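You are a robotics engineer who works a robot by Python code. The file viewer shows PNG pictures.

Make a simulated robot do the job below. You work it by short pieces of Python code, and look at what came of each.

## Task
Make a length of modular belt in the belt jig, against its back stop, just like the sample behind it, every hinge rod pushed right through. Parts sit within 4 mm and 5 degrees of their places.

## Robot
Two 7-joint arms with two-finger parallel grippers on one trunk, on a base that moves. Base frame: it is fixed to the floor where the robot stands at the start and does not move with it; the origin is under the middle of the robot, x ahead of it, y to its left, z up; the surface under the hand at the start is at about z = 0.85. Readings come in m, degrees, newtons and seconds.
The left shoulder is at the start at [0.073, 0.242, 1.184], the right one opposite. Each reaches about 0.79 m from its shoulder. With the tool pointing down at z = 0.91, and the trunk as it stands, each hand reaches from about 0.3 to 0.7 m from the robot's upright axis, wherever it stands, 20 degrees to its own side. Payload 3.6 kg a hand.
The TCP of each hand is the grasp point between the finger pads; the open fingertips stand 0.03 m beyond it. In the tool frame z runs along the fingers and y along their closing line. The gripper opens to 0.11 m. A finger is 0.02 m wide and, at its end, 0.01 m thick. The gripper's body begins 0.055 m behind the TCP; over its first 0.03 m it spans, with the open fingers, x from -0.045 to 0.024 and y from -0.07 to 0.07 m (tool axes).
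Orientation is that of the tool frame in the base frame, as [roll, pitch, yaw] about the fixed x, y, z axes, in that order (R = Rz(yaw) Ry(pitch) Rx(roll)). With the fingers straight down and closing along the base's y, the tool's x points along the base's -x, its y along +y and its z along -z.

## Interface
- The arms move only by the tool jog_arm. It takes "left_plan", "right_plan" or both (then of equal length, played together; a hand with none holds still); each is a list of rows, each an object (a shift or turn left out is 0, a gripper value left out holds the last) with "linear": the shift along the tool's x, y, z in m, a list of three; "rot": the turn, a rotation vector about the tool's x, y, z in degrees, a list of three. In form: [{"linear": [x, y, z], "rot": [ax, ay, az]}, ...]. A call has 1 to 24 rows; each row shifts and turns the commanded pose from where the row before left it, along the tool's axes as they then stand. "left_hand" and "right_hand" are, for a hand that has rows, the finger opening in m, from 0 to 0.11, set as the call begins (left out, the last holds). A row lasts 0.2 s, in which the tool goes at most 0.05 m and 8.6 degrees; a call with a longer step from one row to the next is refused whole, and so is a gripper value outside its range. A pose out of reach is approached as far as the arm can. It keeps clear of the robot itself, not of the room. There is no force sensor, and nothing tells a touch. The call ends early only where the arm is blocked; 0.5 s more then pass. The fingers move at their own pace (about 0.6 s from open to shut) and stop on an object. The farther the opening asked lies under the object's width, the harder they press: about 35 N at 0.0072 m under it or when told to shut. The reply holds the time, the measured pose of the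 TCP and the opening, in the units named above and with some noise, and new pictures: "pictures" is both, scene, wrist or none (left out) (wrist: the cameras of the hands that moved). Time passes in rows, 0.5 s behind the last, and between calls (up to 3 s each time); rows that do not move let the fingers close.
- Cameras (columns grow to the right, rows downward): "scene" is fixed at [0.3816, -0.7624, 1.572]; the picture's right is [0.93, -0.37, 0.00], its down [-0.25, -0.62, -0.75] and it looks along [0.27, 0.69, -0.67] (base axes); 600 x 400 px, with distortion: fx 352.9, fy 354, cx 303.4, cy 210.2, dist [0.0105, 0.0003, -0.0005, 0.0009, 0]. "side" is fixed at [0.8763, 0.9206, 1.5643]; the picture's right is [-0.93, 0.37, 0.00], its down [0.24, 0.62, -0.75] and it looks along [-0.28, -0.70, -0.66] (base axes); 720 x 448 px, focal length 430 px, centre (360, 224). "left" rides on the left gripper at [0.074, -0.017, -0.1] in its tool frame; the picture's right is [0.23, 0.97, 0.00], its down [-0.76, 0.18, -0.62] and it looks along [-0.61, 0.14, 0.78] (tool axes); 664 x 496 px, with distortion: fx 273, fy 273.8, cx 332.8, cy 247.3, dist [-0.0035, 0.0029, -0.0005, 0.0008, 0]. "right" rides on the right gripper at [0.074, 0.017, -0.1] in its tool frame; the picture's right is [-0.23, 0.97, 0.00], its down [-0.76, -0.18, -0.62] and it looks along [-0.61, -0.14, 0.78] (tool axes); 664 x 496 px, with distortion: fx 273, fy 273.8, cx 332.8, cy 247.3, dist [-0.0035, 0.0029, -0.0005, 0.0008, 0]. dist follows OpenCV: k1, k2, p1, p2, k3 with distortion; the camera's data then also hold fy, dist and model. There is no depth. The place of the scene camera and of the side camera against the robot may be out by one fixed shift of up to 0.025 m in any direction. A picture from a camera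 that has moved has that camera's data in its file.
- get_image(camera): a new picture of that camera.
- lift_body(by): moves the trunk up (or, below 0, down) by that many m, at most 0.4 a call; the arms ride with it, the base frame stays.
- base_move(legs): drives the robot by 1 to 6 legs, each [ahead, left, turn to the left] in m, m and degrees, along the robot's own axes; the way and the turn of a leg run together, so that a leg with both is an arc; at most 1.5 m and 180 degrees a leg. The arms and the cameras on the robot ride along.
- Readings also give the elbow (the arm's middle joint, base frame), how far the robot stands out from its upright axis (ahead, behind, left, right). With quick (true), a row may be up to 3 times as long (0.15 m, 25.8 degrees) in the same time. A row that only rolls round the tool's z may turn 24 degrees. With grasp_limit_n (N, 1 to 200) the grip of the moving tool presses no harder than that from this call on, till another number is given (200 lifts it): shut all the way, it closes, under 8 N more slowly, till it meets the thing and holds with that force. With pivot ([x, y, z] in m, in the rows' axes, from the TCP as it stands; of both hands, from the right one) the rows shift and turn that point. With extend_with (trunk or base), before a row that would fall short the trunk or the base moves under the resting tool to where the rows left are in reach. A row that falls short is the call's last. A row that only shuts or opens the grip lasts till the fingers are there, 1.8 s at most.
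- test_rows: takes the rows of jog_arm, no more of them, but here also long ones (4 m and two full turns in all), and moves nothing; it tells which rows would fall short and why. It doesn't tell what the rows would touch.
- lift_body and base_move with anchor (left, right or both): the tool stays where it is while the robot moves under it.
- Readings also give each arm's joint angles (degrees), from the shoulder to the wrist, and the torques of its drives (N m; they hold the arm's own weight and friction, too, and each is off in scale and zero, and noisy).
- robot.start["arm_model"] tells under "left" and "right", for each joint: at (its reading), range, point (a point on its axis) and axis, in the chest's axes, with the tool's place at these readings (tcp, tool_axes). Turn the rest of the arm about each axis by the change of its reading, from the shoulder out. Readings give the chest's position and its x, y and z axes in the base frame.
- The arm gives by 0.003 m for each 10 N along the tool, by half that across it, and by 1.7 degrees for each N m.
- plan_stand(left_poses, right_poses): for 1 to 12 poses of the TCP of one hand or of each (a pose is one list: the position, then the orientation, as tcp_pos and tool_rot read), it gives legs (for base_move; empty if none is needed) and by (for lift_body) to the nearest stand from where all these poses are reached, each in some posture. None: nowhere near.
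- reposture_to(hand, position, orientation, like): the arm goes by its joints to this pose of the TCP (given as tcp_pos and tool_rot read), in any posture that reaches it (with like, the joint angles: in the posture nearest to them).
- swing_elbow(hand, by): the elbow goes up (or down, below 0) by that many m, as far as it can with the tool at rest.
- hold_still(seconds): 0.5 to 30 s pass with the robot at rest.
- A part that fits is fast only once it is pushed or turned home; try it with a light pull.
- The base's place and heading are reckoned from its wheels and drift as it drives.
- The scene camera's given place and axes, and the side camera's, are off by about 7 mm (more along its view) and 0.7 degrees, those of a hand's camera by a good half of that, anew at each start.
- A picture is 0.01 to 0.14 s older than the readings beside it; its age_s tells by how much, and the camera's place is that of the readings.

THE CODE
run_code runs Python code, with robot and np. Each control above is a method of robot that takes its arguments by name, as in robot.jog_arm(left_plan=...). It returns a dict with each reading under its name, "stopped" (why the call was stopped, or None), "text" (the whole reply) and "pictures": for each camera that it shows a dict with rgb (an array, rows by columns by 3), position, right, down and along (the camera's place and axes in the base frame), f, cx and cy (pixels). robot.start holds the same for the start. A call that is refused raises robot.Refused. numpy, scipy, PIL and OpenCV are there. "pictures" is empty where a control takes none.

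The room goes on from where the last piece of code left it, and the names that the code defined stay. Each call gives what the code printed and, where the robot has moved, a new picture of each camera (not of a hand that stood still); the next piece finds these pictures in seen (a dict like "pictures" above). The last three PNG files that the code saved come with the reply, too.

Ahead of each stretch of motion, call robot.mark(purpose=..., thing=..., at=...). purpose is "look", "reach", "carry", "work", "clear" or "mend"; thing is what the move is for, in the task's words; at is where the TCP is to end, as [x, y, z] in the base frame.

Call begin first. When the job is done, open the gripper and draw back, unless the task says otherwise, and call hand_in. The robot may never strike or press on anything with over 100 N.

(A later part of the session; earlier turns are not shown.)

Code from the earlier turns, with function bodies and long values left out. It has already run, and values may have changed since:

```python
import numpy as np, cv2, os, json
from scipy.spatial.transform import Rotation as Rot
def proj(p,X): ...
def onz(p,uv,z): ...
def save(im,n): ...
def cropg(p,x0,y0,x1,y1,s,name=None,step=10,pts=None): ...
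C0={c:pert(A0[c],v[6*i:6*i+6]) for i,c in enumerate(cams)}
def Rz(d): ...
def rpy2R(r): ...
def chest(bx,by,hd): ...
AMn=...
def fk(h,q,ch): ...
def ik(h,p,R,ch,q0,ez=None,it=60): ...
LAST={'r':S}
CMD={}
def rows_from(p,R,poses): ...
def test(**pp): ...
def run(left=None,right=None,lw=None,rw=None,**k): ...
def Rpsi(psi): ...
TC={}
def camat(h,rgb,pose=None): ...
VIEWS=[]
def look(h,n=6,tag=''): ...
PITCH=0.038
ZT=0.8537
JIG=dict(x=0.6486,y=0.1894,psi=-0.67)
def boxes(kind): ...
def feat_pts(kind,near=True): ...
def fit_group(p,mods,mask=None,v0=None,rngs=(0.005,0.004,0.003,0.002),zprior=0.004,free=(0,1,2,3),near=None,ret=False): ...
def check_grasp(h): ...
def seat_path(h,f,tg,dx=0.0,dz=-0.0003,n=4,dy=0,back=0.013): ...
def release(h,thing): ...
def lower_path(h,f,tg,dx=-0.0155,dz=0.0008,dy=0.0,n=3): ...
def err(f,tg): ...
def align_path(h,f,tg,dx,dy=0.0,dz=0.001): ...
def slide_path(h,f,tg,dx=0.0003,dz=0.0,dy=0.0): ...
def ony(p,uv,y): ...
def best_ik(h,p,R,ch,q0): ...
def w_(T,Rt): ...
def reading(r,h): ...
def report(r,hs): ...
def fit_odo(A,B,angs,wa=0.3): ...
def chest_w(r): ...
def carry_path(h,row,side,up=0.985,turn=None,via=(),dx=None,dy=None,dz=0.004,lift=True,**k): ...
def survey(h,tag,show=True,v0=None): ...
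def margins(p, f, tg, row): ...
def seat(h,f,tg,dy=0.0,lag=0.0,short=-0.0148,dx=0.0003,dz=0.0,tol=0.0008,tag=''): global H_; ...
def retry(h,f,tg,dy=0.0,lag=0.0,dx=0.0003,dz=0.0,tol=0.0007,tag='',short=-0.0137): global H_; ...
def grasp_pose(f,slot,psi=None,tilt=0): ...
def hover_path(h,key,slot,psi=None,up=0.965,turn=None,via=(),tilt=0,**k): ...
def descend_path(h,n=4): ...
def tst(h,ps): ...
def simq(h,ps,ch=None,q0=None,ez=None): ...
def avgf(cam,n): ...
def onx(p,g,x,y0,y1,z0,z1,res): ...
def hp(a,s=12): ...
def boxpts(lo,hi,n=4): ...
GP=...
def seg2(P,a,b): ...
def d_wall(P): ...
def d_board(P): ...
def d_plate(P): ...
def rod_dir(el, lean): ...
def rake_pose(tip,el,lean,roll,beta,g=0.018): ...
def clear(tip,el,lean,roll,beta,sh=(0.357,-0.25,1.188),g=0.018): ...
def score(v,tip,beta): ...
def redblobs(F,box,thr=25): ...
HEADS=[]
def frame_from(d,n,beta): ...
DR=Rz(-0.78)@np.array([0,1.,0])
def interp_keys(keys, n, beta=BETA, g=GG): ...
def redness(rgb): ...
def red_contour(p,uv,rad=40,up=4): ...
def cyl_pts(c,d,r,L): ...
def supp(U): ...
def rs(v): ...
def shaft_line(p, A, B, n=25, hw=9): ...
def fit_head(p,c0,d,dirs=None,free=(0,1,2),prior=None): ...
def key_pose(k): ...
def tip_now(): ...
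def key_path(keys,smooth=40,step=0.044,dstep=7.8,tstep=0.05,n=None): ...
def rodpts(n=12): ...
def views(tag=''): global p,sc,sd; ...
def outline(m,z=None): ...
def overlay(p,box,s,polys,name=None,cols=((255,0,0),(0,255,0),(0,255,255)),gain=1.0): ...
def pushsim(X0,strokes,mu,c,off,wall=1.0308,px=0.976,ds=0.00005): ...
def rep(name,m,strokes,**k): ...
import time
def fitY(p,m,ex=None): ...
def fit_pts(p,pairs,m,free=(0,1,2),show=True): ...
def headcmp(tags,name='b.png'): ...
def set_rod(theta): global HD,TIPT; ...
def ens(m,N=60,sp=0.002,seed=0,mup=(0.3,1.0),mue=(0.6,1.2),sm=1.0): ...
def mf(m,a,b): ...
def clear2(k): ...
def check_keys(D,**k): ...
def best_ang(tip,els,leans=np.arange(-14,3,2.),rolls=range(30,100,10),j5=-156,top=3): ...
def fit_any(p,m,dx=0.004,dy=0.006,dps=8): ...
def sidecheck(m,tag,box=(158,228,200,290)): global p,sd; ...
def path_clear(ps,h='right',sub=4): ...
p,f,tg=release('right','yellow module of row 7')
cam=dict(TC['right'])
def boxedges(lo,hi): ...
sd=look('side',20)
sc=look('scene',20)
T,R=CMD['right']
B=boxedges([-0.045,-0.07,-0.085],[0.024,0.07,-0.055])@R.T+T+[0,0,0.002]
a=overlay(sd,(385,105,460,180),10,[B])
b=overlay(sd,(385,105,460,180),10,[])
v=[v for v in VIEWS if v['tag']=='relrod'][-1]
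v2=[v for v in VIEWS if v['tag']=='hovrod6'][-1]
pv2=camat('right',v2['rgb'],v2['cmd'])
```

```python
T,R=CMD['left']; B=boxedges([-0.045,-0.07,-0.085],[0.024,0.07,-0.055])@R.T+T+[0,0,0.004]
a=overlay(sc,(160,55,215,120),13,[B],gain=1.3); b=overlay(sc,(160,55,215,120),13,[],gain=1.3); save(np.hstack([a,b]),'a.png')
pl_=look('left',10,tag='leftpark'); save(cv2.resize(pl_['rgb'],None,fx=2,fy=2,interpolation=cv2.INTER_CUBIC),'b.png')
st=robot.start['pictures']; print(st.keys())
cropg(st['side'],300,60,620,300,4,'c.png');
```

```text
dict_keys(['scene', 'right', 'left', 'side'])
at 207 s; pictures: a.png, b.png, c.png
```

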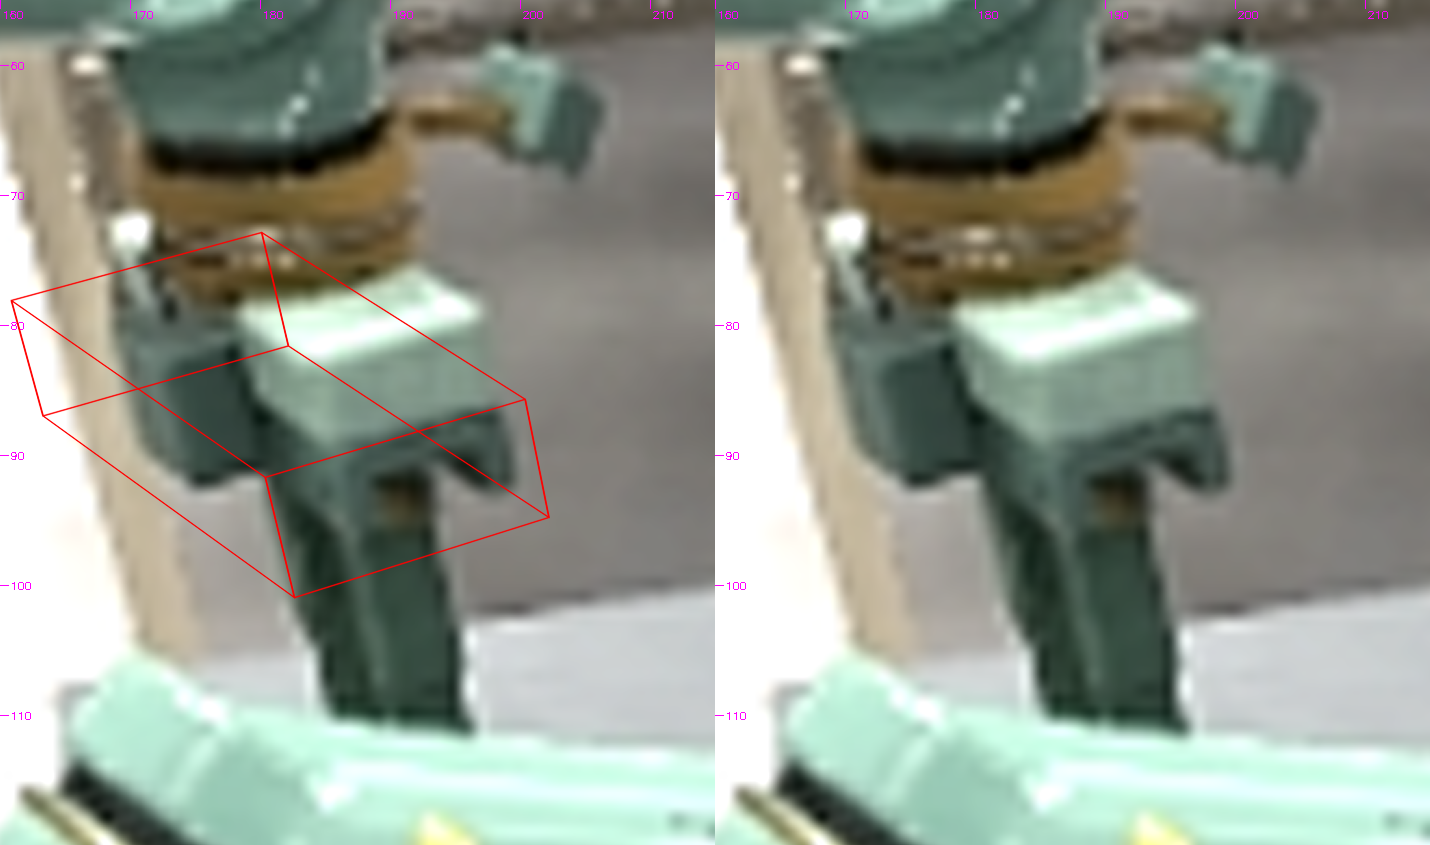

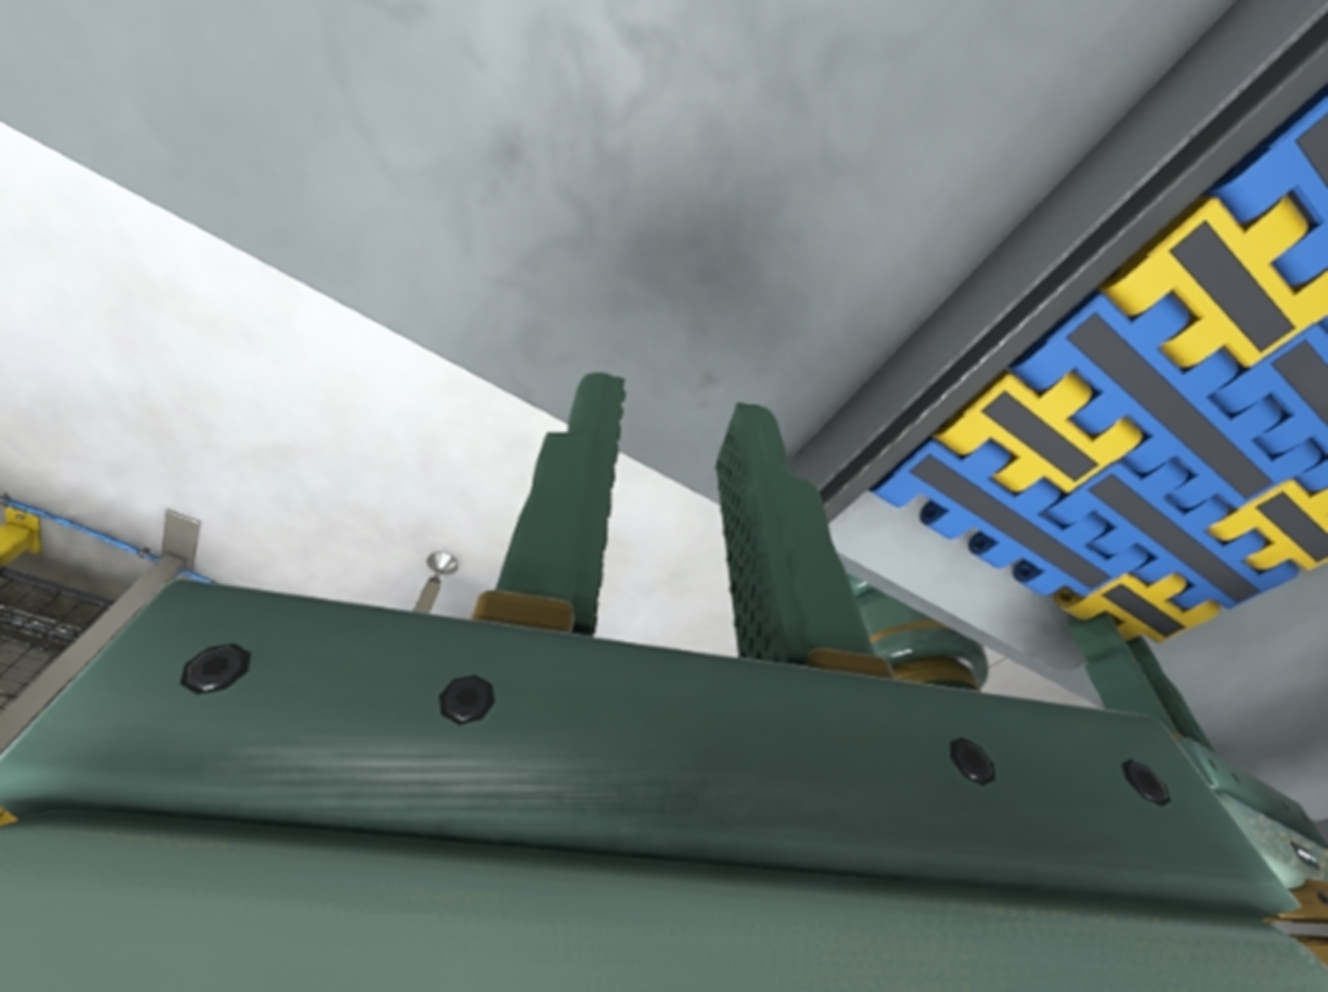

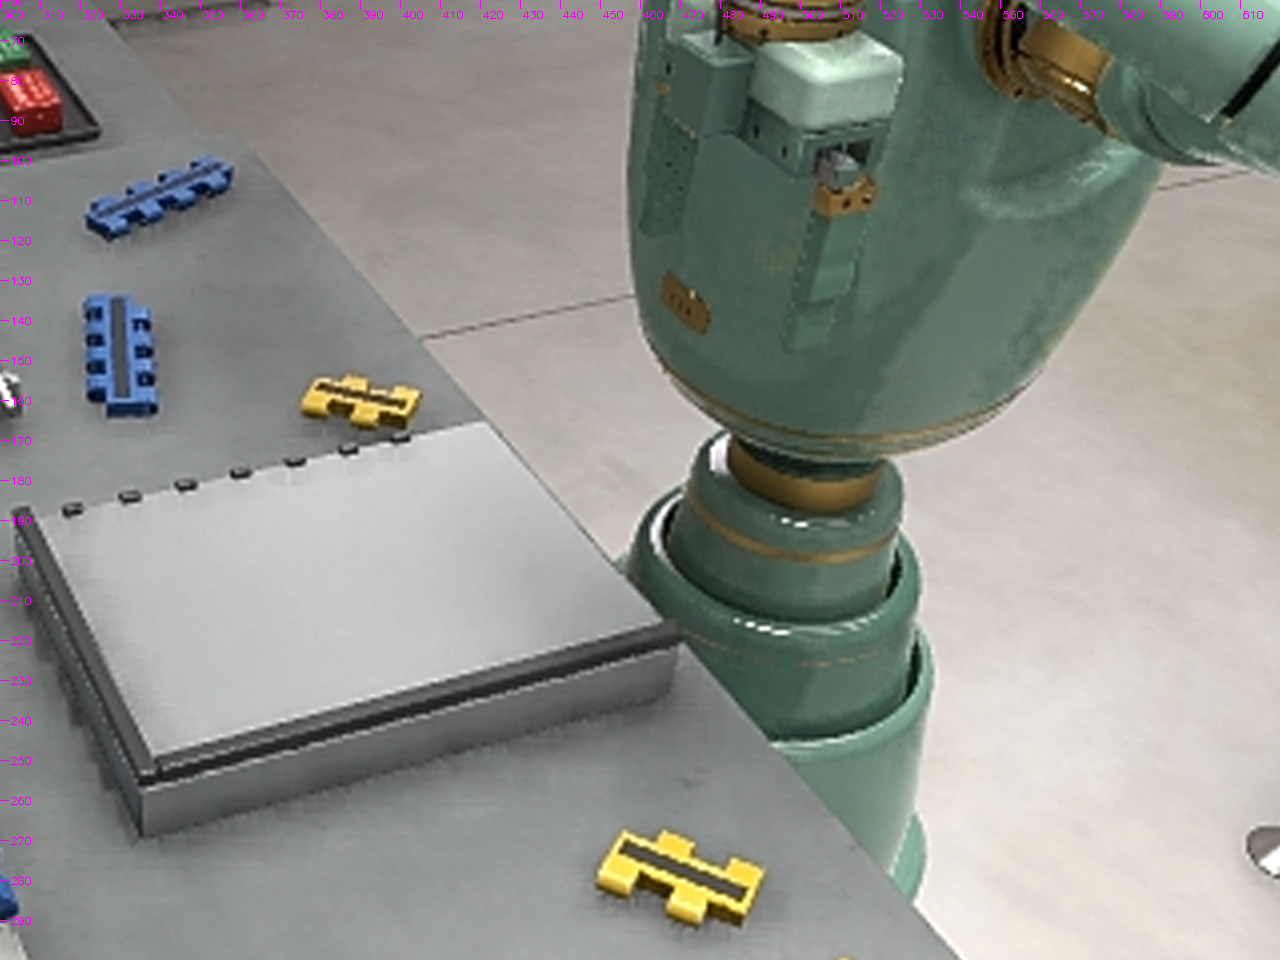

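```python
T,R=CMD['left']; off=np.array([0.001,0,0.005])
B1=boxedges([-0.022,-0.057,-0.073],[0.022,0.057,-0.055])@R.T+T+off; B2=boxedges([-0.045,-0.02,-0.095],[-0.022,0.02,-0.06])@R.T+T+off
a=overlay(sc,(160,62,210,112),15,[B1,B2],gain=1.3)
r0=robot.start; T0_=np.array(r0['left_tcp_pos']); R0s=rpy2R(r0['left_tool_rot']); ps_=dict(C0['side']); ps_['rgb']=st['side']['rgb']
B1=boxedges([-0.022,-0.057,-0.073],[0.022,0.057,-0.055])@R0s.T+T0_+[0,0,0.002]; B2=boxedges([-0.045,-0.02,-0.095],[-0.022,0.02,-0.06])@R0s.T+T0_+[0,0,0.002]
b=overlay(ps_,(455,50,530,125),10,[B1,B2],gain=1.3); save(np.hstack([a,b]),'a.png')
# rack, from the hand camera at the hover (its frame is shifted by the head fit)
sh=np.array([0.0029,-0.0024,-0.0010])
print('near bar foot',onz(pv2,[[318,165],[617,99.5]],ZT+sh[2])-sh)
yb=(onz(pv2,[[400,146]],ZT+sh[2]))[0,1]; print('yb',yb-sh[1])
print('top edge',ony(pv2,[[323,198.3],[352,194],[452,172.7],[629,129.5]],yb)-sh)
print('lugs',ony(pv2,[[331.5,201.5],[344.5,199.5],[427.5,183.5],[444,180.5]],yb)-sh)
print('far bar foot',onz(pv2,[[338,205],[522,169.5]],ZT+sh[2])-sh)
cropg(pv2,310,150,480,235,9,'b.png');
```

```text
near bar foot [[ 0.8493 -0.2474  0.8537]
 [ 0.6292 -0.243   0.8537]]
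yb -0.24799585363786603
top edge [[ 0.8493 -0.248   0.8824]
 [ 0.8258 -0.248   0.8837]
 [ 0.7494 -0.248   0.8832]
 [ 0.6319 -0.248   0.8788]]
lugs [[ 0.8429 -0.248   0.8864]
 [ 0.8324 -0.248   0.8869]
 [ 0.7681 -0.248   0.8876]
 [ 0.7561 -0.248   0.8879]]
far bar foot [[ 0.8525 -0.1176  0.8537]
 [ 0.6291 -0.1104  0.8537]]
at 207 s; pictures: a.png, b.png
```

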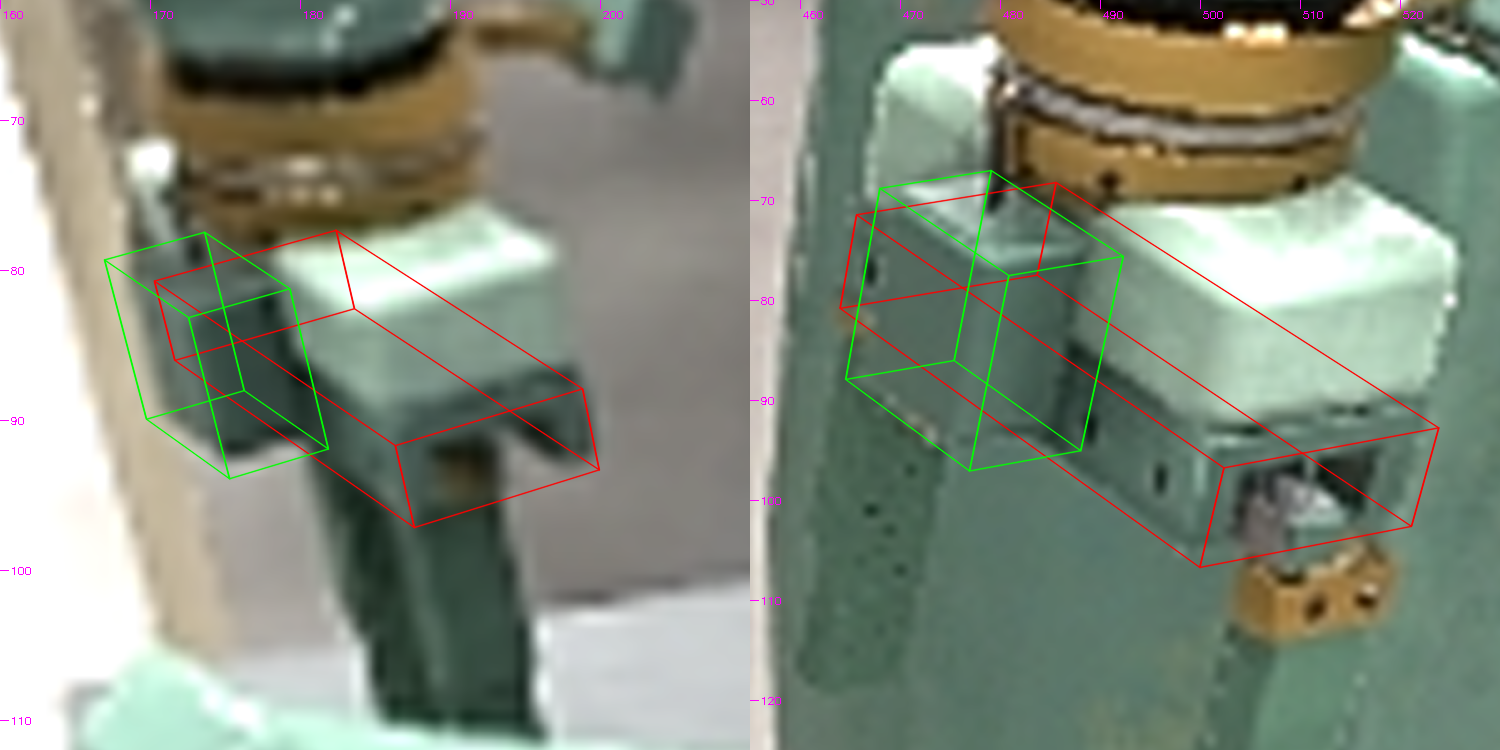

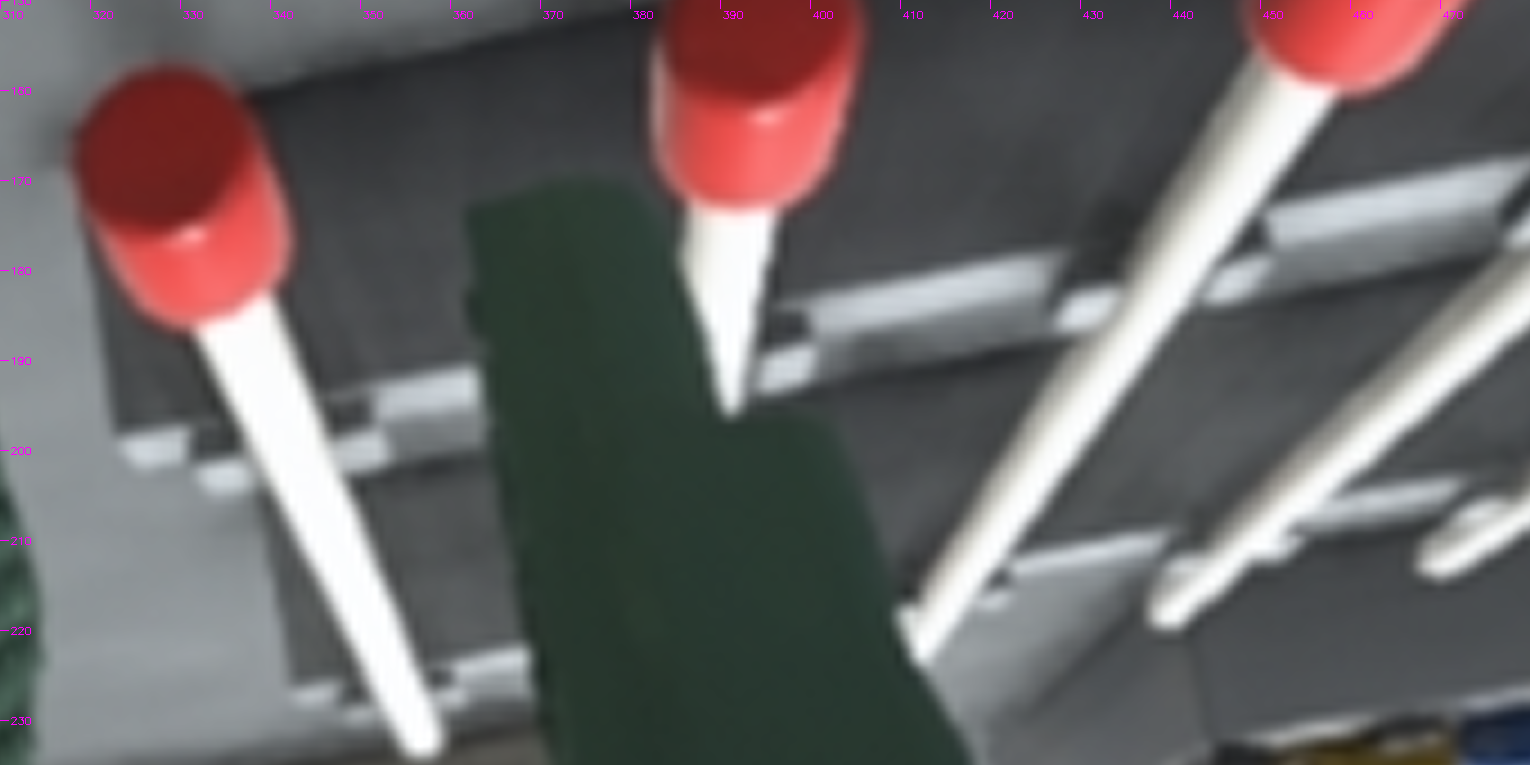

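```python
GR=0.026; ZH=0.9005
DJ=Rz(JIG['psi'])@np.array([0,1.,0])
def hinge(k,s):
    # point on hinge k, s metres in from the belt's right face
    return np.array([JIG['x'],JIG['y'],ZH])+Rz(JIG['psi'])@np.array([-0.019-(k-1)*PITCH,-0.1134+s,0])
def rodR(d,beta): return frame_from(d,[0,0,1],beta)
def pick_pose(i,beta=18): R=rodR(DR,beta); return np.array([HEADS[i][0],HEADS[i][1],0.8865])-GR*R[:,2],R
def ins_pose(k,s,beta=18): R=rodR(DJ,beta); return hinge(k,s)-0.2365*DJ-GR*R[:,2],R
T,R=CMD['right']; pre=[(T+[0,0,0.07],R),(np.array([0.6,-0.05,1.0]),Rpsi(20)),(np.array([0.7,-0.2,1.0]),rodR(DR,55))]
for i,k in ((0,1),(0,2),(1,3),(2,4),(3,5),(4,6),(5,1)):
    P_=pick_pose(i); A=ins_pose(k,-0.006); B_=ins_pose(k,0.11); C_=ins_pose(k,0.229)
    up=lambda q,z=0.04:(q[0]+[0,0,z],q[1])
    print(i,k,end=' '); test(right=pre+[up(P_),P_,up(P_),up(A),A,B_,C_])
```

```text
0 1 test: right hand would fall short: row 9, 10 (row 9: joint 3, 7 at its end (1 is at the shoulder); short by 0.011 m and 0.0 degrees; another posture of the arm reaches the last pose; with extend_with the robot looks for a place from which the rows are in reach)
0 2 test: right hand would fall short: row 9, 10 (row 9: joint 3, 7 at its end (1 is at the shoulder); short by 0.036 m and 0.0 degrees; another posture of the arm reaches the last pose; with extend_with the robot looks for a place from which the rows are in reach)
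1 3 test: right hand would fall short: row 9, 10 (row 9: joint 3, 7 at its end (1 is at the shoulder); short by 0.06 m and 0.0 degrees; another posture of the arm reaches the last pose; with extend_with the robot looks for a place from which the rows are in reach)
2 4 test: right hand would fall short: row 9, 10 (row 9: joint 3, 7 at its end (1 is at the shoulder); short by 0.097 m and 0.0 degrees; another posture of the arm reaches the last pose; with extend_with the robot looks for a place from which the rows are in reach)
3 5 test: right hand would fall short: row 8, 9, 10 (row 8: joint 3, 7 at its end (1 is at the shoulder); short by 0.017 m and 0.0 degrees; another posture of the arm reaches the last pose; with extend_with the robot looks for a place from which the rows are in reach)
4 6 test: right hand would fall short: row 7, 8, 9, 10 (row 7: joint 3, 4 at its end (1 is at the shoulder); short by 0.025 m and 0.0 degrees; another posture of the arm reaches the last pose; with extend_with the robot looks for a place from which the rows are in reach)
5 1 test: right hand would fall short: row 9, 10 (row 9: joint 3, 7 at its end (1 is at the shoulder); short by 0.011 m and 0.0 degrees; another posture of the arm reaches the last pose; with extend_with the robot looks for a place from which the rows are in reach)
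at 207 s; pictures: scene, side
```

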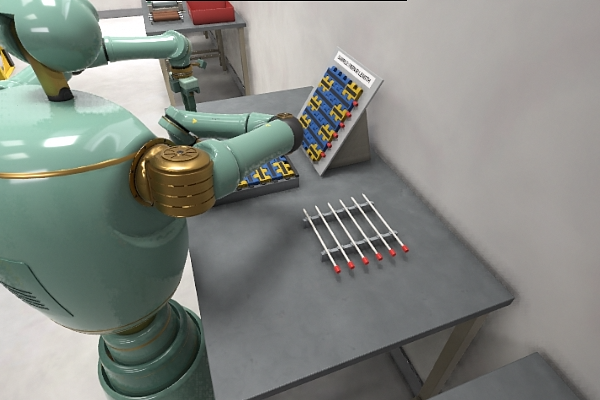

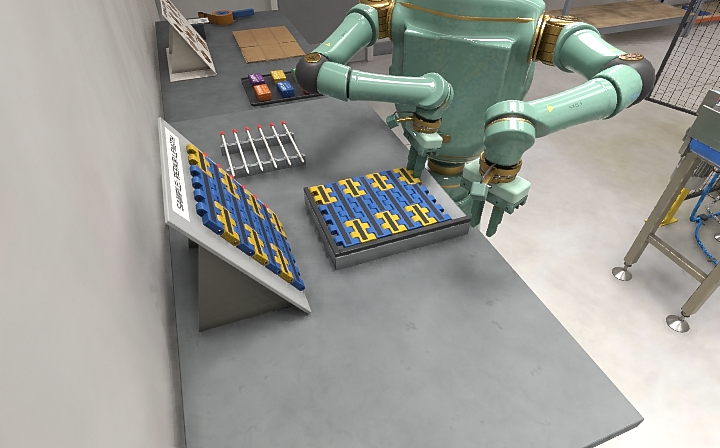

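```python
RG=AMn['right']['rg']
def sols(pose,ch,n=60,seed=0):
    g=np.random.default_rng(seed); out=[]
    for t in range(n):
        q0=g.uniform(RG[:,0],RG[:,1])*0.8; q,e,el=ik('right',pose[0],pose[1],ch,q0,None,it=80)
        T,Rt,_,_=fk('right',q,ch)
        if e<5e-4 and Rot.from_matrix(Rt@pose[1].T).magnitude()<0.005:
            mg=np.minimum(q-RG[:,0],RG[:,1]-q).min()
            if mg>-15 and q[3]>0: out.append(np.r_[q,mg,el*1000])
    out=np.array(out); return out[np.argsort(out[:,-1])] if len(out) else out
np.set_printoptions(linewidth=200)
ch=chest_w(LAST['r'])
for nm,ps in (('pick0',pick_pose(0)),('ins3 start',ins_pose(3,-0.006)),('ins3 end',ins_pose(3,0.229))):
    print(nm); print(np.round(sols(ps,ch,120)).astype(int))
```

```text
pick0
[[  -4   16   77 ...  394 -371  900]
 [  -6   16   75 ...  390 -377  903]
 [  -6   16   75 ...  389 -379  904]
 ...
 [  -9  104  -73 ...  590 -456 1233]
 [  -5  104  -76 ...  586 -460 1233]
 [  -3  104  -78 ...  584 -462 1233]]
ins3 start
[[  -1  -13   72 ...  300 -248  880]
 [  -1  -13   71 ...  298 -251  880]
 [  -2  -12   71 ...  297 -253  880]
 ...
 [ -28  110  -51 ...  614 -421 1244]
 [ -31  110  -49 ...  617 -416 1244]
 [ 150   70  131 ...  617 -417 1244]]
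ins3 end
[[  -6   -2   12  128 -144   83  -79   16  316 -281  879]
 [  -6   -2   12  128   83  -82  149   16  317 -283  879]
 [  -6   -5   14  128   84  -86  148   16  308 -268  879]
 [  -7    4    9  128 -141   76  -73   16  333 -307  880]
 [  -4  -11   18  128 -151   93  -88   12  294 -241  881]
 [  -8    5    8  128 -139   73  -71   16  339 -315  881]
 [  -8    7    7  128   81  -71  150   16  345 -322  883]
 [  -3  -15   20  128   86  -98  147    8  287 -223  884]
 [  -2  -17   22  128 -156  100  -95    6  283 -212  886]
 [  -2  -18   22  128   86 -101  147    5  281 -208  887]
 [  -9   13    4  128 -136   65  -64   16  365 -344  889]
 [  -1  -19   24  128 -158  104  -98    4  278 -199  889]
 [  -9   14    3  128 -135   63  -62   16  370 -349  890]
 [   0  -22   26  128   87 -107  146    1  275 -186  892]
 [  -9   18    1  128   78  -59  153   16  383 -361  895]
 [   3  -26   29  128 -165  112 -107   -3  270 -165  899]
 [   3  -26   29  128   88 -112  146   -3  270 -163  900]
 [  -9   23   -2  128 -132   54  -54   16  400 -375  903]
 [   5  -29   33  128   88 -117  146   -6  267 -144  907]
 [  -8   27   -5  128 -131   48  -49   16  419 -388  913]
 [  -8   27   -5  128 -131   48  -49   16  419 -388  913]
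 [  -8   29   -6  128 -131   47  -47   16  425 -392  916]
 [   9  -34   38  128 -178  125 -122  -14  265 -115  920]
 [  -8   32   -8  128   72  -43  159   13  437 -399  923]
 [  11  -36   40  128   90 -127  146  -13  265 -108  924]
 [  -8   33   -9  128 -130   42  -42   16  443 -402  927]
 [  -7   35  -10  128 -131   40  -40   16  449 -405  931]
 [  -6   39  -13  128 -131   35  -35   16  467 -412  942]
 [   0   52  -25  128   50  -22 -179   -7  520 -423  983]
 [ 180  128  155  128   50  -22 -179  -10  520 -423  983]
 [   2   54  -27  128   45  -20 -173   -1  530 -424  991]
 [   5   57  -32  128 -154   18    8   10  543 -423 1003]
 [   6   58  -34  128 -158   17   13    6  549 -422 1008]
 [   9   60  -37  128 -165   16   23   -1  557 -421 1016]
 [  11   62  -41  128 -174   15   33  -10  565 -419 1024]
 [  12   62  -42  128 -175   15   34  -11  566 -419 1025]
 [  15   63  -45  128  177   15   43  -13  573 -417 1032]
 [  16   64  -47  128  174   15   47  -10  576 -416 1035]
 [  16   64  -47  128    1  -15 -125   16  576 -416 1035]
 [  17   64  -48  128   -1  -15 -123   16  577 -416 1037]
 [  22   66  -54  128  -11  -16 -111   16  586 -412 1046]
 [  23   66  -56  128  -14  -16 -107   16  589 -411 1050]
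 [  25   67  -57  128  -16  -16 -105   16  591 -410 1052]
 [  25   67  -57  128  -16  -16 -105   16  591 -410 1052]
 [  25   67  -58  128  154   16   68   10  592 -409 1053]
 [  27   67  -60  128  -19  -17 -101   16  594 -408 1055]
 [  28   67  -61  128  -21  -17  -99   16  596 -407 1057]
 [  28   68  -62  128  -22  -17  -98   16  596 -407 1058]
 [  31   68  -65  128  -26  -18  -93   16  600 -405 1062]
 [  36   69  -70  128  141   19   83   16  605 -401 1069]
 [  36   69  -70  128  140   19   83   16  605 -401 1069]
 [  38   69  -73  128  -32  -20  -84   16  608 -399 1072]
 [  43   69  -78  128  -35  -21  -79   16  613 -396 1078]
 [  43   69  -79  128  -36  -21  -79   16  613 -395 1079]
 [  44   70  -80  128  -36  -21  -78   16  614 -394 1080]
 [  45   70  -81  128  -37  -21  -77   16  615 -394 1081]
 [  45   70  -81  128  -37  -22  -77   16  615 -394 1081]
 [  46   70  -82  128  -37  -22  -76   16  616 -393 1082]
 [  48   70  -84  128  -39  -22  -75   16  618 -391 1085]
 [  48   70  -84  128  -39  -22  -74   16  618 -391 1085]
 [  56   70  -94  128  -42  -25  -68   16  626 -384 1095]
 [  56   70  -94  128  125   25  100   16  626 -384 1096]
 [  57   70  -95  128  124   25  100   16  627 -383 1097]
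 [  63   69 -102  128  -45  -27  -63   16  632 -377 1104]
 [  64   69 -103  128  121   28  104   16  633 -376 1106]
 [  64   69 -103  128  121   28  104   16  633 -376 1106]
 [  65   69 -103  128  -45  -28  -62   16  633 -376 1106]
 [  65   69 -104  128  -45  -28  -61   16  633 -375 1107]
 [  70   69 -110  128  -47  -30  -58   16  638 -370 1114]
 [  73   68 -112  128  -47  -31  -57   16  640 -367 1117]
 [  96  -35  141  128   76  174  121  -12  434   52 1155]
 [  96  -35  141  128   62 -173  107  -12  435   51 1156]
 [  97  -35  142  128   77  172  122  -12  436   51 1157]
 [  97  -34  142  128   78  171  123  -11  438   51 1158]
 [  97  -34  142  128   57 -169  102  -11  440   51 1160]
 [  98  -33  143  128   54 -167   99  -10  444   50 1163]
 [  98  -33  143  128   54 -167   99  -10  444   50 1163]
 [  98  -33  144  128   53 -166   97  -10  446   49 1164]
 [  99  -32  145  128   49 -164   94   -9  451   48 1168]
 [ 100  -30  146  128   46 -161   90   -7  456   46 1172]
 [ 101  -29  148  128   41 -158   85   -6  464   44 1178]
 [ 102  -28  149  128   39 -157   83   -5  467   43 1180]
 [ 104   54 -152  128  -48  -53  -31   -5  668 -289 1182]
 [ 106   51 -156  128  -47  -56  -28   -9  670 -277 1190]
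 [ 104  -24  152  128   86  151  129   -5  484   36 1191]
 [ 107  -19  156  128   20 -143   62   -9  508   24 1205]
 [ -70  135   18  128  -44  -64  -21   -4  670 -245 1207]
 [ 108  -17  158  128   15 -139   57  -11  518   18 1211]
 [ 109  -14  160  128   10 -135   51  -13  530    9 1217]]
at 207 s; pictures: none, as the robot has not moved
```

```python
def seq_for(i,k,beta=18):
    P_=pick_pose(i,beta); A=ins_pose(k,-0.006,beta)
    return [P_,((P_[0]+A[0])/2+[0,0,0.03],A[1]),A]+[ins_pose(k,s,beta) for s in(0.06,0.12,0.18,0.235)]
def marg(q): return np.minimum(q-RG[:,0],RG[:,1]-q)
def eval_seq(seq,ch,ezs=(1.03,1.08,1.13,1.18)):
    best=[]
    for ez in ezs:
        q=np.array([50,90,-80,90,-50,75,-120.]); ms=[]
        for p_,R_ in seq:
            q0=q.copy(); q,e,el=ik('right',p_,R_,ch,q,ez,it=25); q=q0+(q-q0+180)%360-180
            m=marg(q); m[3]=min(m[3]*2,2*(q[3]-18)); ms.append(min(m.min(),q[5]-10)-2000*max(e-0.0005,0))
        best.append(ms)
    best=np.array(best); return best.max(0).min(),best.min(1).max()
t_=time.time(); res=[]
for hd in (0,15,30,45):
    for bx in (0.06,0.14):
        for by in (-0.25,-0.15,-0.05,0.05):
            ch=chest(bx,by,hd); sh=fk('right',np.zeros(7),ch)[2][1]
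            row=[eval_seq(seq_for(i,6-i),ch)[0] for i in range(6)]
            print(hd,bx,by,np.round(sh[:2],2),np.round(row).astype(int))
print(time.time()-t_)
```

```text
0 0.06 -0.25 [ 0.13 -0.49] [  -1    3  -76 -161 -134 -224]
0 0.06 -0.15 [ 0.13 -0.39] [   0   -2  -67 -131 -179 -227]
0 0.06 -0.05 [ 0.13 -0.29] [   2  -77 -108 -147 -197 -281]
0 0.06 0.05 [ 0.13 -0.19] [ -90 -206 -190 -225 -310 -351]
0 0.14 -0.25 [ 0.21 -0.49] [ -23   -3   -1    3  -72 -163]
0 0.14 -0.15 [ 0.21 -0.39] [ -23   -2    0    3  -59 -123]
0 0.14 -0.05 [ 0.21 -0.29] [ -14    1    1  -72  -93 -166]
0 0.14 0.05 [ 0.21 -0.19] [   3  -35  -94 -208 -206 -212]
15 0.06 -0.25 [ 0.19 -0.47] [ -14    0    0   -3  -79 -157]
15 0.06 -0.15 [ 0.19 -0.37] [ -13    0    1  -52 -109 -197]
15 0.06 -0.05 [ 0.19 -0.27] [   1    1  -67 -107 -167 -245]
15 0.06 0.05 [ 0.19 -0.17] [ -38 -154 -215 -236 -294 -333]
15 0.14 -0.25 [ 0.27 -0.47] [-42 -31 -16   0   0  -2]
15 0.14 -0.15 [ 0.27 -0.37] [-42 -31 -15   0   0 -28]
15 0.14 -0.05 [ 0.27 -0.27] [ -40  -21    1    1  -46 -101]
15 0.14 0.05 [ 0.27 -0.17] [   2    5  -30  -71 -217 -228]
30 0.06 -0.25 [ 0.24 -0.42] [-34 -20   1   0   4 -85]
30 0.06 -0.15 [ 0.24 -0.32] [ -33  -16    0    1  -44 -188]
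30 0.06 -0.05 [ 0.24 -0.22] [  -6    1    3 -221 -165 -220]
30 0.06 0.05 [ 0.24 -0.12] [ -50  -75 -137 -206 -197 -324]
30 0.14 -0.25 [ 0.32 -0.42] [-58 -46 -35 -22   0   0]
30 0.14 -0.15 [ 0.32 -0.32] [-85 -77 -35 -18   0   0]
30 0.14 -0.05 [ 0.32 -0.22] [-84 -77  -9   1   3 -52]
30 0.14 0.05 [ 0.32 -0.12] [ -40   -7   -7  -72 -131 -194]
45 0.06 -0.25 [ 0.28 -0.37] [-76 -68 -20   1   0 -31]
45 0.06 -0.15 [ 0.28 -0.27] [-76 -68 -58   0 -31 -89]
45 0.06 -0.05 [ 0.28 -0.17] [ -42  -37  -34  -70  -97 -149]
45 0.06 0.05 [ 0.28 -0.07] [ -95  -89  -96 -192 -233 -263]
45 0.14 -0.25 [ 0.36 -0.37] [-96 -83 -77 -69 -22   1]
45 0.14 -0.15 [ 0.36 -0.27] [-97 -85 -76 -69 -59   0]
45 0.14 -0.05 [ 0.36 -0.17] [-66 -50 -42 -37 -34 -64]
45 0.14 0.05 [ 0.36 -0.07] [ -25  -25  -43 -258  -90 -139]
20.570682525634766
at 207 s; pictures: none, as the robot has not moved
```

```python
np.set_printoptions(linewidth=200,threshold=100000)
ch=chest_w(LAST['r'])
def fam(ps,ch):
    S=sols(ps,ch,150); S=S[(S[:,2]<-20)&(S[:,1]>20)&(S[:,0]>-30)]
    for sg in (1,-1):
        A=S[np.sign(S[:,5])==sg]
        if len(A): print(np.round(A[np.unique([np.argmin(abs(A[:,-1]-z)) for z in(1000,1050,1100,1150,1200,1250)])]).astype(int))
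for nm,ps in (('pick0',pick_pose(0)),('pick5',pick_pose(5)),('ins1 start',ins_pose(1,-0.006)),('ins1 mid',ins_pose(1,0.11)),('ins1 end',ins_pose(1,0.229)),('ins4 start',ins_pose(4,-0.006))):
    print(nm); fam(ps,ch)
```

```text
pick0
[[ 145  151 -124   94  -92  106 -126   -4  356 -491  986]
 [ 128  141 -132   94  -65   88 -130    6  373 -535 1057]
 [ 118  133 -136   94  -49   80 -138   11  397 -549 1101]
 [ 108  126 -137   94  -35   76 -146   10  423 -553 1138]
 [  55  106 -119   94    5   81  178   -6  532 -509 1221]
 [  -5  104  -76   94   19   94  159   13  586 -460 1233]]
[[ 140  148 -127   94  158 -100  115   -1  358 -507 1008]
 [ 117  132 -136   94  177  -79   86  -13  400 -550 1106]
 [ 105  125 -138   94 -169  -75   73   -5  432 -552 1147]
 [  82  113 -133   94 -146  -75   54   14  488 -535 1197]
 [  -6  104  -75   94 -105  -94   35   43  587 -459 1233]]
pick5
[[   7   72  -20   36  -47  108 -153   19  580 -445 1082]
 [  21   77  -54   36  -26  107 -159   13  592 -439 1101]
 [  78   72 -161   36   17  120 -180  -14  626 -399 1125]]
[[   6   72  -20   36 -158 -108   96    6  580 -445 1082]
 [  19   77  -51   36 -140 -107   90   24  591 -440 1100]
 [  77   73 -157   36  -85 -119   82  -10  625 -402 1125]]
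ins1 start
[[ 146  152 -139  117  -89   78 -100   -5  354 -479  974]
 [ 129  135 -144  117  -58   54 -109    3  402 -534 1061]
 [ 115  122 -144  117  -31   43 -126    3  448 -543 1121]
 [ 103  115 -139  117  -11   41 -143    8  480 -537 1157]
 [  61  104 -112  117   20   47 -173   -1  539 -505 1210]
 [ -23  110  -47  117   42   69  157   15  612 -422 1252]]
[[ 143  149 -140  117  137  -73  120   -2  361 -493  989]
 [ 122  128 -145  117  160  -47   88    2  425 -542 1093]
 [ 101  114 -138  117 -167  -41   56   -3  484 -536 1161]
 [  68  105 -117  117 -139  -46   34   25  532 -510 1204]
 [ -20  109  -49  117 -102  -68   16   27  607 -429 1251]]
ins1 mid
[[ 160  148 -158  121 -100   60  -79  -11  406 -445  947]
 [ 121   91 -162  121   44   25 -179  -15  584 -465 1163]
 [ -15   91  -27  121   47   27  177   -5  590 -460 1169]]
[[ 105   91 -146  121 -122  -26   13    1  586 -464 1165]
 [  -5   91  -37  121 -119  -27   11   23  589 -461 1169]]
ins1 end
[[  21   66  -43  117 -103    6  -26   27  588 -412 1049]
 [  55   72  -85  117   96   10  141   27  624 -392 1103]
 [  95   67 -133  117   92   29  145   14  653 -351 1160]]
[[  29   68  -54  117   45   -2 -168    4  600 -408 1066]
 [  49   72  -78  117  -78   -8  -37   27  619 -396 1096]
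 [  89   69 -125  117  -75  -25  -23   22  648 -361 1149]
 [ 112   55 -158  117  -65  -46  -11  -11  667 -297 1205]
 [ 114   51 -162  117  -63  -51   -8  -15  668 -281 1215]]
ins4 start
[[ 120  153 -146  133  -71   54 -109   -6  290 -531 1066]
 [ 109  139 -149  133  -46   39 -124   -2  351 -557 1122]
 [ 104  134 -149  133  -32   35 -135   -2  379 -560 1143]
 [  93  123 -147  133   -2   32 -163    0  435 -554 1178]
 [ -14  105  -66  133   46   64  136   11  595 -450 1232]]
[[ 118  151 -146  133  140  -51   96   -4  299 -537 1076]
 [ 110  141 -148  133  151  -41   80   -1  341 -555 1114]
 [ 100  130 -148  133  176  -33   52  -12  399 -560 1157]
 [  82  115 -142  133 -144  -36   15    5  475 -541 1199]
 [ -18  105  -62  133  -98  -65  -10   11  599 -445 1232]]
at 207 s; pictures: none, as the robot has not moved
```

```python
def push_pose(k,s,beta):
    # shut fingertips on the head's end; s = depth of the tip
    R=rodR(DJ,beta); return hinge(k,s)-0.244*DJ-R@np.array([0.003,0,0.027]),R
def seq2(i,k,s1=0.07,b2=65,beta=18):
    P_=pick_pose(i,beta); A=ins_pose(k,-0.006,beta)
    return [P_,((P_[0]+A[0])/2+[0,0,0.03],A[1]),A,ins_pose(k,s1/2,beta),ins_pose(k,s1,beta),push_pose(k,s1,(beta+b2)/2),push_pose(k,s1+0.03,b2),push_pose(k,0.17,b2),push_pose(k,0.229,b2)]
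def eval_seq(seq,ch,ezs=(1.0,1.05,1.1,1.15,1.2),full=False):
    best=[]
    for ez in ezs:
        q=np.array([50,90,-80,90,-50,75,-120.]); ms=[]
        for p_,R_ in seq:
            q0=q.copy(); q,e,el=ik('right',p_,R_,ch,q,ez,it=25); q=q0+(q-q0+180)%360-180
            m=marg(q); m[3]=min(m[3]*2,2*(q[3]-18)); ms.append(min(m.min(),q[5]-20)-2000*max(e-0.0005,0))
        best.append(ms)
    best=np.array(best); return best if full else (best.max(0).min(),best.min(1).max())
for hd in (-15,0,15,30):
    for bx in (0.08,0.145):
        for by in (-0.25,-0.15,-0.05):
            ch=chest(bx,by,hd); sh=fk('right',np.zeros(7),ch)[2][1]
            row=[eval_seq(seq2(i,6-i),ch)[0] for i in range(6)]
            print(hd,bx,by,np.round(sh[:2],2),np.round(row).astype(int))
print(np.round(eval_seq(seq2(0,6),chest(0.145,-0.15,15),full=True)))
print(np.round(eval_seq(seq2(5,1),chest(0.145,-0.15,15),full=True)))
```

```text
-15 0.08 -0.25 [ 0.09 -0.5 ] [ -36  -61 -118 -165 -215 -307]
-15 0.08 -0.15 [ 0.09 -0.4 ] [  -3  -67 -160 -194 -257 -298]
-15 0.08 -0.05 [ 0.09 -0.3 ] [ -40  -94 -166 -213 -289 -287]
-15 0.145 -0.25 [ 0.15 -0.5 ] [ -38  -33  -39  -85 -134 -188]
-15 0.145 -0.15 [ 0.15 -0.4 ] [  -1   -2  -29 -114 -178 -178]
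-15 0.145 -0.05 [ 0.15 -0.3 ] [  17   -7  -52 -118 -185 -223]
0 0.08 -0.25 [ 0.15 -0.49] [  -8  -14  -13 -109 -162 -148]
0 0.08 -0.15 [ 0.15 -0.39] [   4    9  -30  -94 -165 -216]
0 0.08 -0.05 [ 0.15 -0.29] [  21  -33  -85 -134 -214 -217]
0 0.145 -0.25 [ 0.22 -0.49] [  -6  -41   -9  -23  -49 -116]
0 0.145 -0.15 [ 0.22 -0.39] [  -1    1    5   -3  -50 -107]
0 0.145 -0.05 [ 0.22 -0.29] [   8   19   22  -48  -92 -162]
15 0.08 -0.25 [ 0.21 -0.47] [ -2  -2   0   4 -27 -92]
15 0.08 -0.15 [ 0.21 -0.37] [   1    5   10   -8  -77 -158]
15 0.08 -0.05 [ 0.21 -0.27] [   8   22   -4  -77 -131 -161]
15 0.145 -0.25 [ 0.28 -0.47] [-29 -10  -2  -2   1  -1]
15 0.145 -0.15 [ 0.28 -0.37] [ -3   0   2   6  11 -48]
15 0.145 -0.05 [ 0.28 -0.27] [-14  -1  12  26 -43 -83]
30 0.08 -0.25 [ 0.26 -0.42] [-12  -2  -2   1   6 -51]
30 0.08 -0.15 [ 0.26 -0.32] [ -5   7  11  15  -1 -79]
30 0.08 -0.05 [ 0.26 -0.22] [ -16   -3   12  -42 -108 -166]
30 0.145 -0.25 [ 0.33 -0.42] [-46 -28  -5  -2  -1   2]
30 0.145 -0.15 [ 0.33 -0.32] [ -70 -101   -2    9   12   16]
30 0.145 -0.05 [ 0.33 -0.22] [-99 -94 -12   1  16 -54]
[[  57.   39.   10.    3.   -1.   -3.   -0.   -2.   -3.]
 [  46.   25.   -6.  -12.  -45.   -3.    8.    9.   10.]
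 [  39.   15.  -18.  -40.  -50.  -67. -104. -104. -103.]
 [  23.   10.  -62.  -74.  -78. -137. -164. -164. -166.]
 [ -16.  -15.  -69.  -73.  -73. -114. -153. -153. -156.]]
[[ -48. -153. -204. -203. -201. -214. -202. -180. -177.]
 [ -49. -153. -204. -203. -201. -214. -202. -180. -157.]
 [ -54. -153. -204. -203. -201. -214. -202. -180. -157.]
 [ -53.   29.   11.    7.    5.    6.   44.   44.   34.]
 [ -84.  -71.  -68.  -67.  -66.  -84.  -93.  -91.  -89.]]
at 207 s; pictures: none, as the robot has not moved
```

```python
chN=chest_w(LAST['r'])
def virt(ps,stand):
    if stand is None: return ps
    Rc,tc=chest(*stand); tc=tc+[0,0,chN[1][2]-chest(*stand)[1][2]]; M=chN[0]@Rc.T
    return [(M@(p_-tc)+chN[1],M@R_) for p_,R_ in ps]
def dense(ps,step=0.025,dstep=6):
    out=[ps[0]]
    for a,b in zip(ps,ps[1:]):
        rv=Rot.from_matrix(b[1]@a[1].T).as_rotvec(); n=int(np.ceil(max(np.linalg.norm(b[0]-a[0])/step,np.degrees(np.linalg.norm(rv))/dstep,1)))
        out+=[(a[0]+(b[0]-a[0])*s,Rot.from_rotvec(rv*s).as_matrix()@a[1]) for s in np.linspace(0,1,n+1)[1:]]
    return out
def oracle(pairs,stand,s1=0.07,b2=65,show=False):
    T,R=CMD['right']; ps=[(T+[0,0,0.07],R)]+virt([(np.array([0.62,-0.1,1.0]),Rpsi(50))],stand)
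    for i,k in pairs:
        S=seq2(i,k,s1,b2); S=[(S[0][0]+[0,-0.02,0.05],rodR(DR,30))]+[S[j] for j in(0,2,4,6,8)]+[(S[8][0]+[0,-0.04,0.06],S[8][1])]
        ps+=virt(S,stand)
    try: t=robot.test_rows(right_plan=rows_from(*CMD['right'],ps))['text']
    except robot.Refused as e: t=str(e)
    print(stand,pairs,t[:150])
    if show: print(np.round(simq('right',dense(ps))[::show]).astype(int))
for st_ in (None,(0.145,-0.15,30),(0.145,-0.12,25),(0.145,-0.05,15),(0.145,-0.05,0),(0.145,-0.1,5),(0.1,-0.1,15)):
    for i,k in((0,6),(1,5),(2,4),(3,3),(4,2),(5,1)):
        oracle([(i,k)],st_)
```

```text
None [(0, 6)] right hand would fall short: row 5, 6, 7, 8, 9 (row 5: joint 2, 3 at its end (1 is at the shoulder); short by 0.058 m and 0.0 degrees; the last pose i
None [(1, 5)] right hand would fall short: row 5, 6, 7, 8, 9 (row 5: joint 2, 3 at its end (1 is at the shoulder); short by 0.028 m and 0.0 degrees; the last pose i
None [(2, 4)] right hand would fall short: row 6, 7, 8, 9 (row 6: joint 2, 3 at its end (1 is at the shoulder); short by 0.078 m and 0.0 degrees; the last pose is i
None [(3, 3)] right hand would fall short: row 6, 7, 8 (row 6: joint 3, 7 at its end (1 is at the shoulder); short by 0.02 m and 0.0 degrees; another posture of the
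None [(4, 2)] every row is in reach
None [(5, 1)] every row is in reach
(0.145, -0.15, 30) [(0, 6)] right hand would fall short: row 5, 6, 7, 8, 9 (row 5: joint 3, 7 at its end (1 is at the shoulder); short by 0.069 m and 0.0 degrees; another posture
(0.145, -0.15, 30) [(1, 5)] right hand would fall short: row 5, 6, 7, 8, 9 (row 5: joint 3, 7 at its end (1 is at the shoulder); short by 0.044 m and 0.0 degrees; another posture
(0.145, -0.15, 30) [(2, 4)] right hand would fall short: row 5, 6, 7, 8 (row 5: joint 3, 7 at its end (1 is at the shoulder); short by 0.026 m and 0.0 degrees; another posture of
(0.145, -0.15, 30) [(3, 3)] right hand would fall short: row 5 (row 5: joint 7 at its end (1 is at the shoulder); short by 0.006 m and 0.0 degrees; another posture of the arm rea
(0.145, -0.15, 30) [(4, 2)] every row is in reach
(0.145, -0.15, 30) [(5, 1)] every row is in reach
(0.145, -0.12, 25) [(0, 6)] right hand would fall short: row 5, 6, 7, 8, 9 (row 5: joint 3, 7 at its end (1 is at the shoulder); short by 0.043 m and 0.0 degrees; another posture
(0.145, -0.12, 25) [(1, 5)] right hand would fall short: row 5, 6, 7, 8, 9 (row 5: joint 3, 7 at its end (1 is at the shoulder); short by 0.022 m and 0.0 degrees; another posture
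(0.145, -0.12, 25) [(2, 4)] every row is in reach
(0.145, -0.12, 25) [(3, 3)] every row is in reach
(0.145, -0.12, 25) [(4, 2)] every row is in reach
(0.145, -0.12, 25) [(5, 1)] every row is in reach
(0.145, -0.05, 15) [(0, 6)] right hand would fall short: row 7, 8, 9 (row 7: joint 4 at its end (1 is at the shoulder); short by 0.028 m and 36.0 degrees; another posture of the 
(0.145, -0.05, 15) [(1, 5)] right hand would fall short: row 7 (row 7: joint 4 at its end (1 is at the shoulder); short by 0.016 m and 21.0 degrees; another posture of the arm re
(0.145, -0.05, 15) [(2, 4)] every row is in reach
(0.145, -0.05, 15) [(3, 3)] every row is in reach
(0.145, -0.05, 15) [(4, 2)] right hand would fall short: row 4 (row 4: the arm is stretched; short by 0.027 m and 6.0 degrees; another posture of the arm reaches the last pose; w
(0.145, -0.05, 15) [(5, 1)] right hand would fall short: row 3, 4, 5 (row 3: the arm is stretched; short by 0.017 m and 4.0 degrees; another posture of the arm reaches the last p
(0.145, -0.05, 0) [(0, 6)] every row is in reach
(0.145, -0.05, 0) [(1, 5)] every row is in reach
(0.145, -0.05, 0) [(2, 4)] every row is in reach
(0.145, -0.05, 0) [(3, 3)] right hand would fall short: row 4 (row 4: the arm is stretched; short by 0.047 m and 10.0 degrees; another posture of the arm reaches the last pose; 
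(0.145, -0.05, 0) [(4, 2)] right hand would fall short: row 3, 4, 5, 6, 7, 8, 9 (row 3: the arm is stretched; short by 0.029 m and 6.0 degrees; another posture of the arm reache
(0.145, -0.05, 0) [(5, 1)] right hand would fall short: row 3, 4, 5 (row 3: the arm is stretched; short by 0.054 m and 12.0 degrees; another posture of the arm reaches the last 
(0.145, -0.1, 5) [(0, 6)] every row is in reach
(0.145, -0.1, 5) [(1, 5)] every row is in reach
(0.145, -0.1, 5) [(2, 4)] every row is in reach
(0.145, -0.1, 5) [(3, 3)] every row is in reach
(0.145, -0.1, 5) [(4, 2)] right hand would fall short: row 4 (row 4: the arm is stretched; short by 0.049 m and 11.0 degrees; another posture of the arm reaches the last pose; 
(0.145, -0.1, 5) [(5, 1)] right hand would fall short: row 3, 4, 5 (row 3: the arm is stretched; short by 0.028 m and 6.0 degrees; another posture of the arm reaches the last p
(0.1, -0.1, 15) [(0, 6)] every row is in reach
(0.1, -0.1, 15) [(1, 5)] every row is in reach
(0.1, -0.1, 15) [(2, 4)] every row is in reach
(0.1, -0.1, 15) [(3, 3)] right hand would fall short: row 4 (row 4: the arm is stretched; short by 0.005 m and 1.0 degrees; another posture of the arm reaches the last pose; w
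(0.1, -0.1, 15) [(4, 2)] right hand would fall short: row 3, 4 (row 3: the arm is stretched; short by 0.008 m and 2.0 degrees; another posture of the arm reaches the last pose
(0.1, -0.1, 15) [(5, 1)] right hand would fall short: row 3, 4, 5 (row 3: the arm is stretched; short by 0.037 m and 8.0 degrees; another posture of the arm reaches the last p
at 207 s; pictures: scene, side
```

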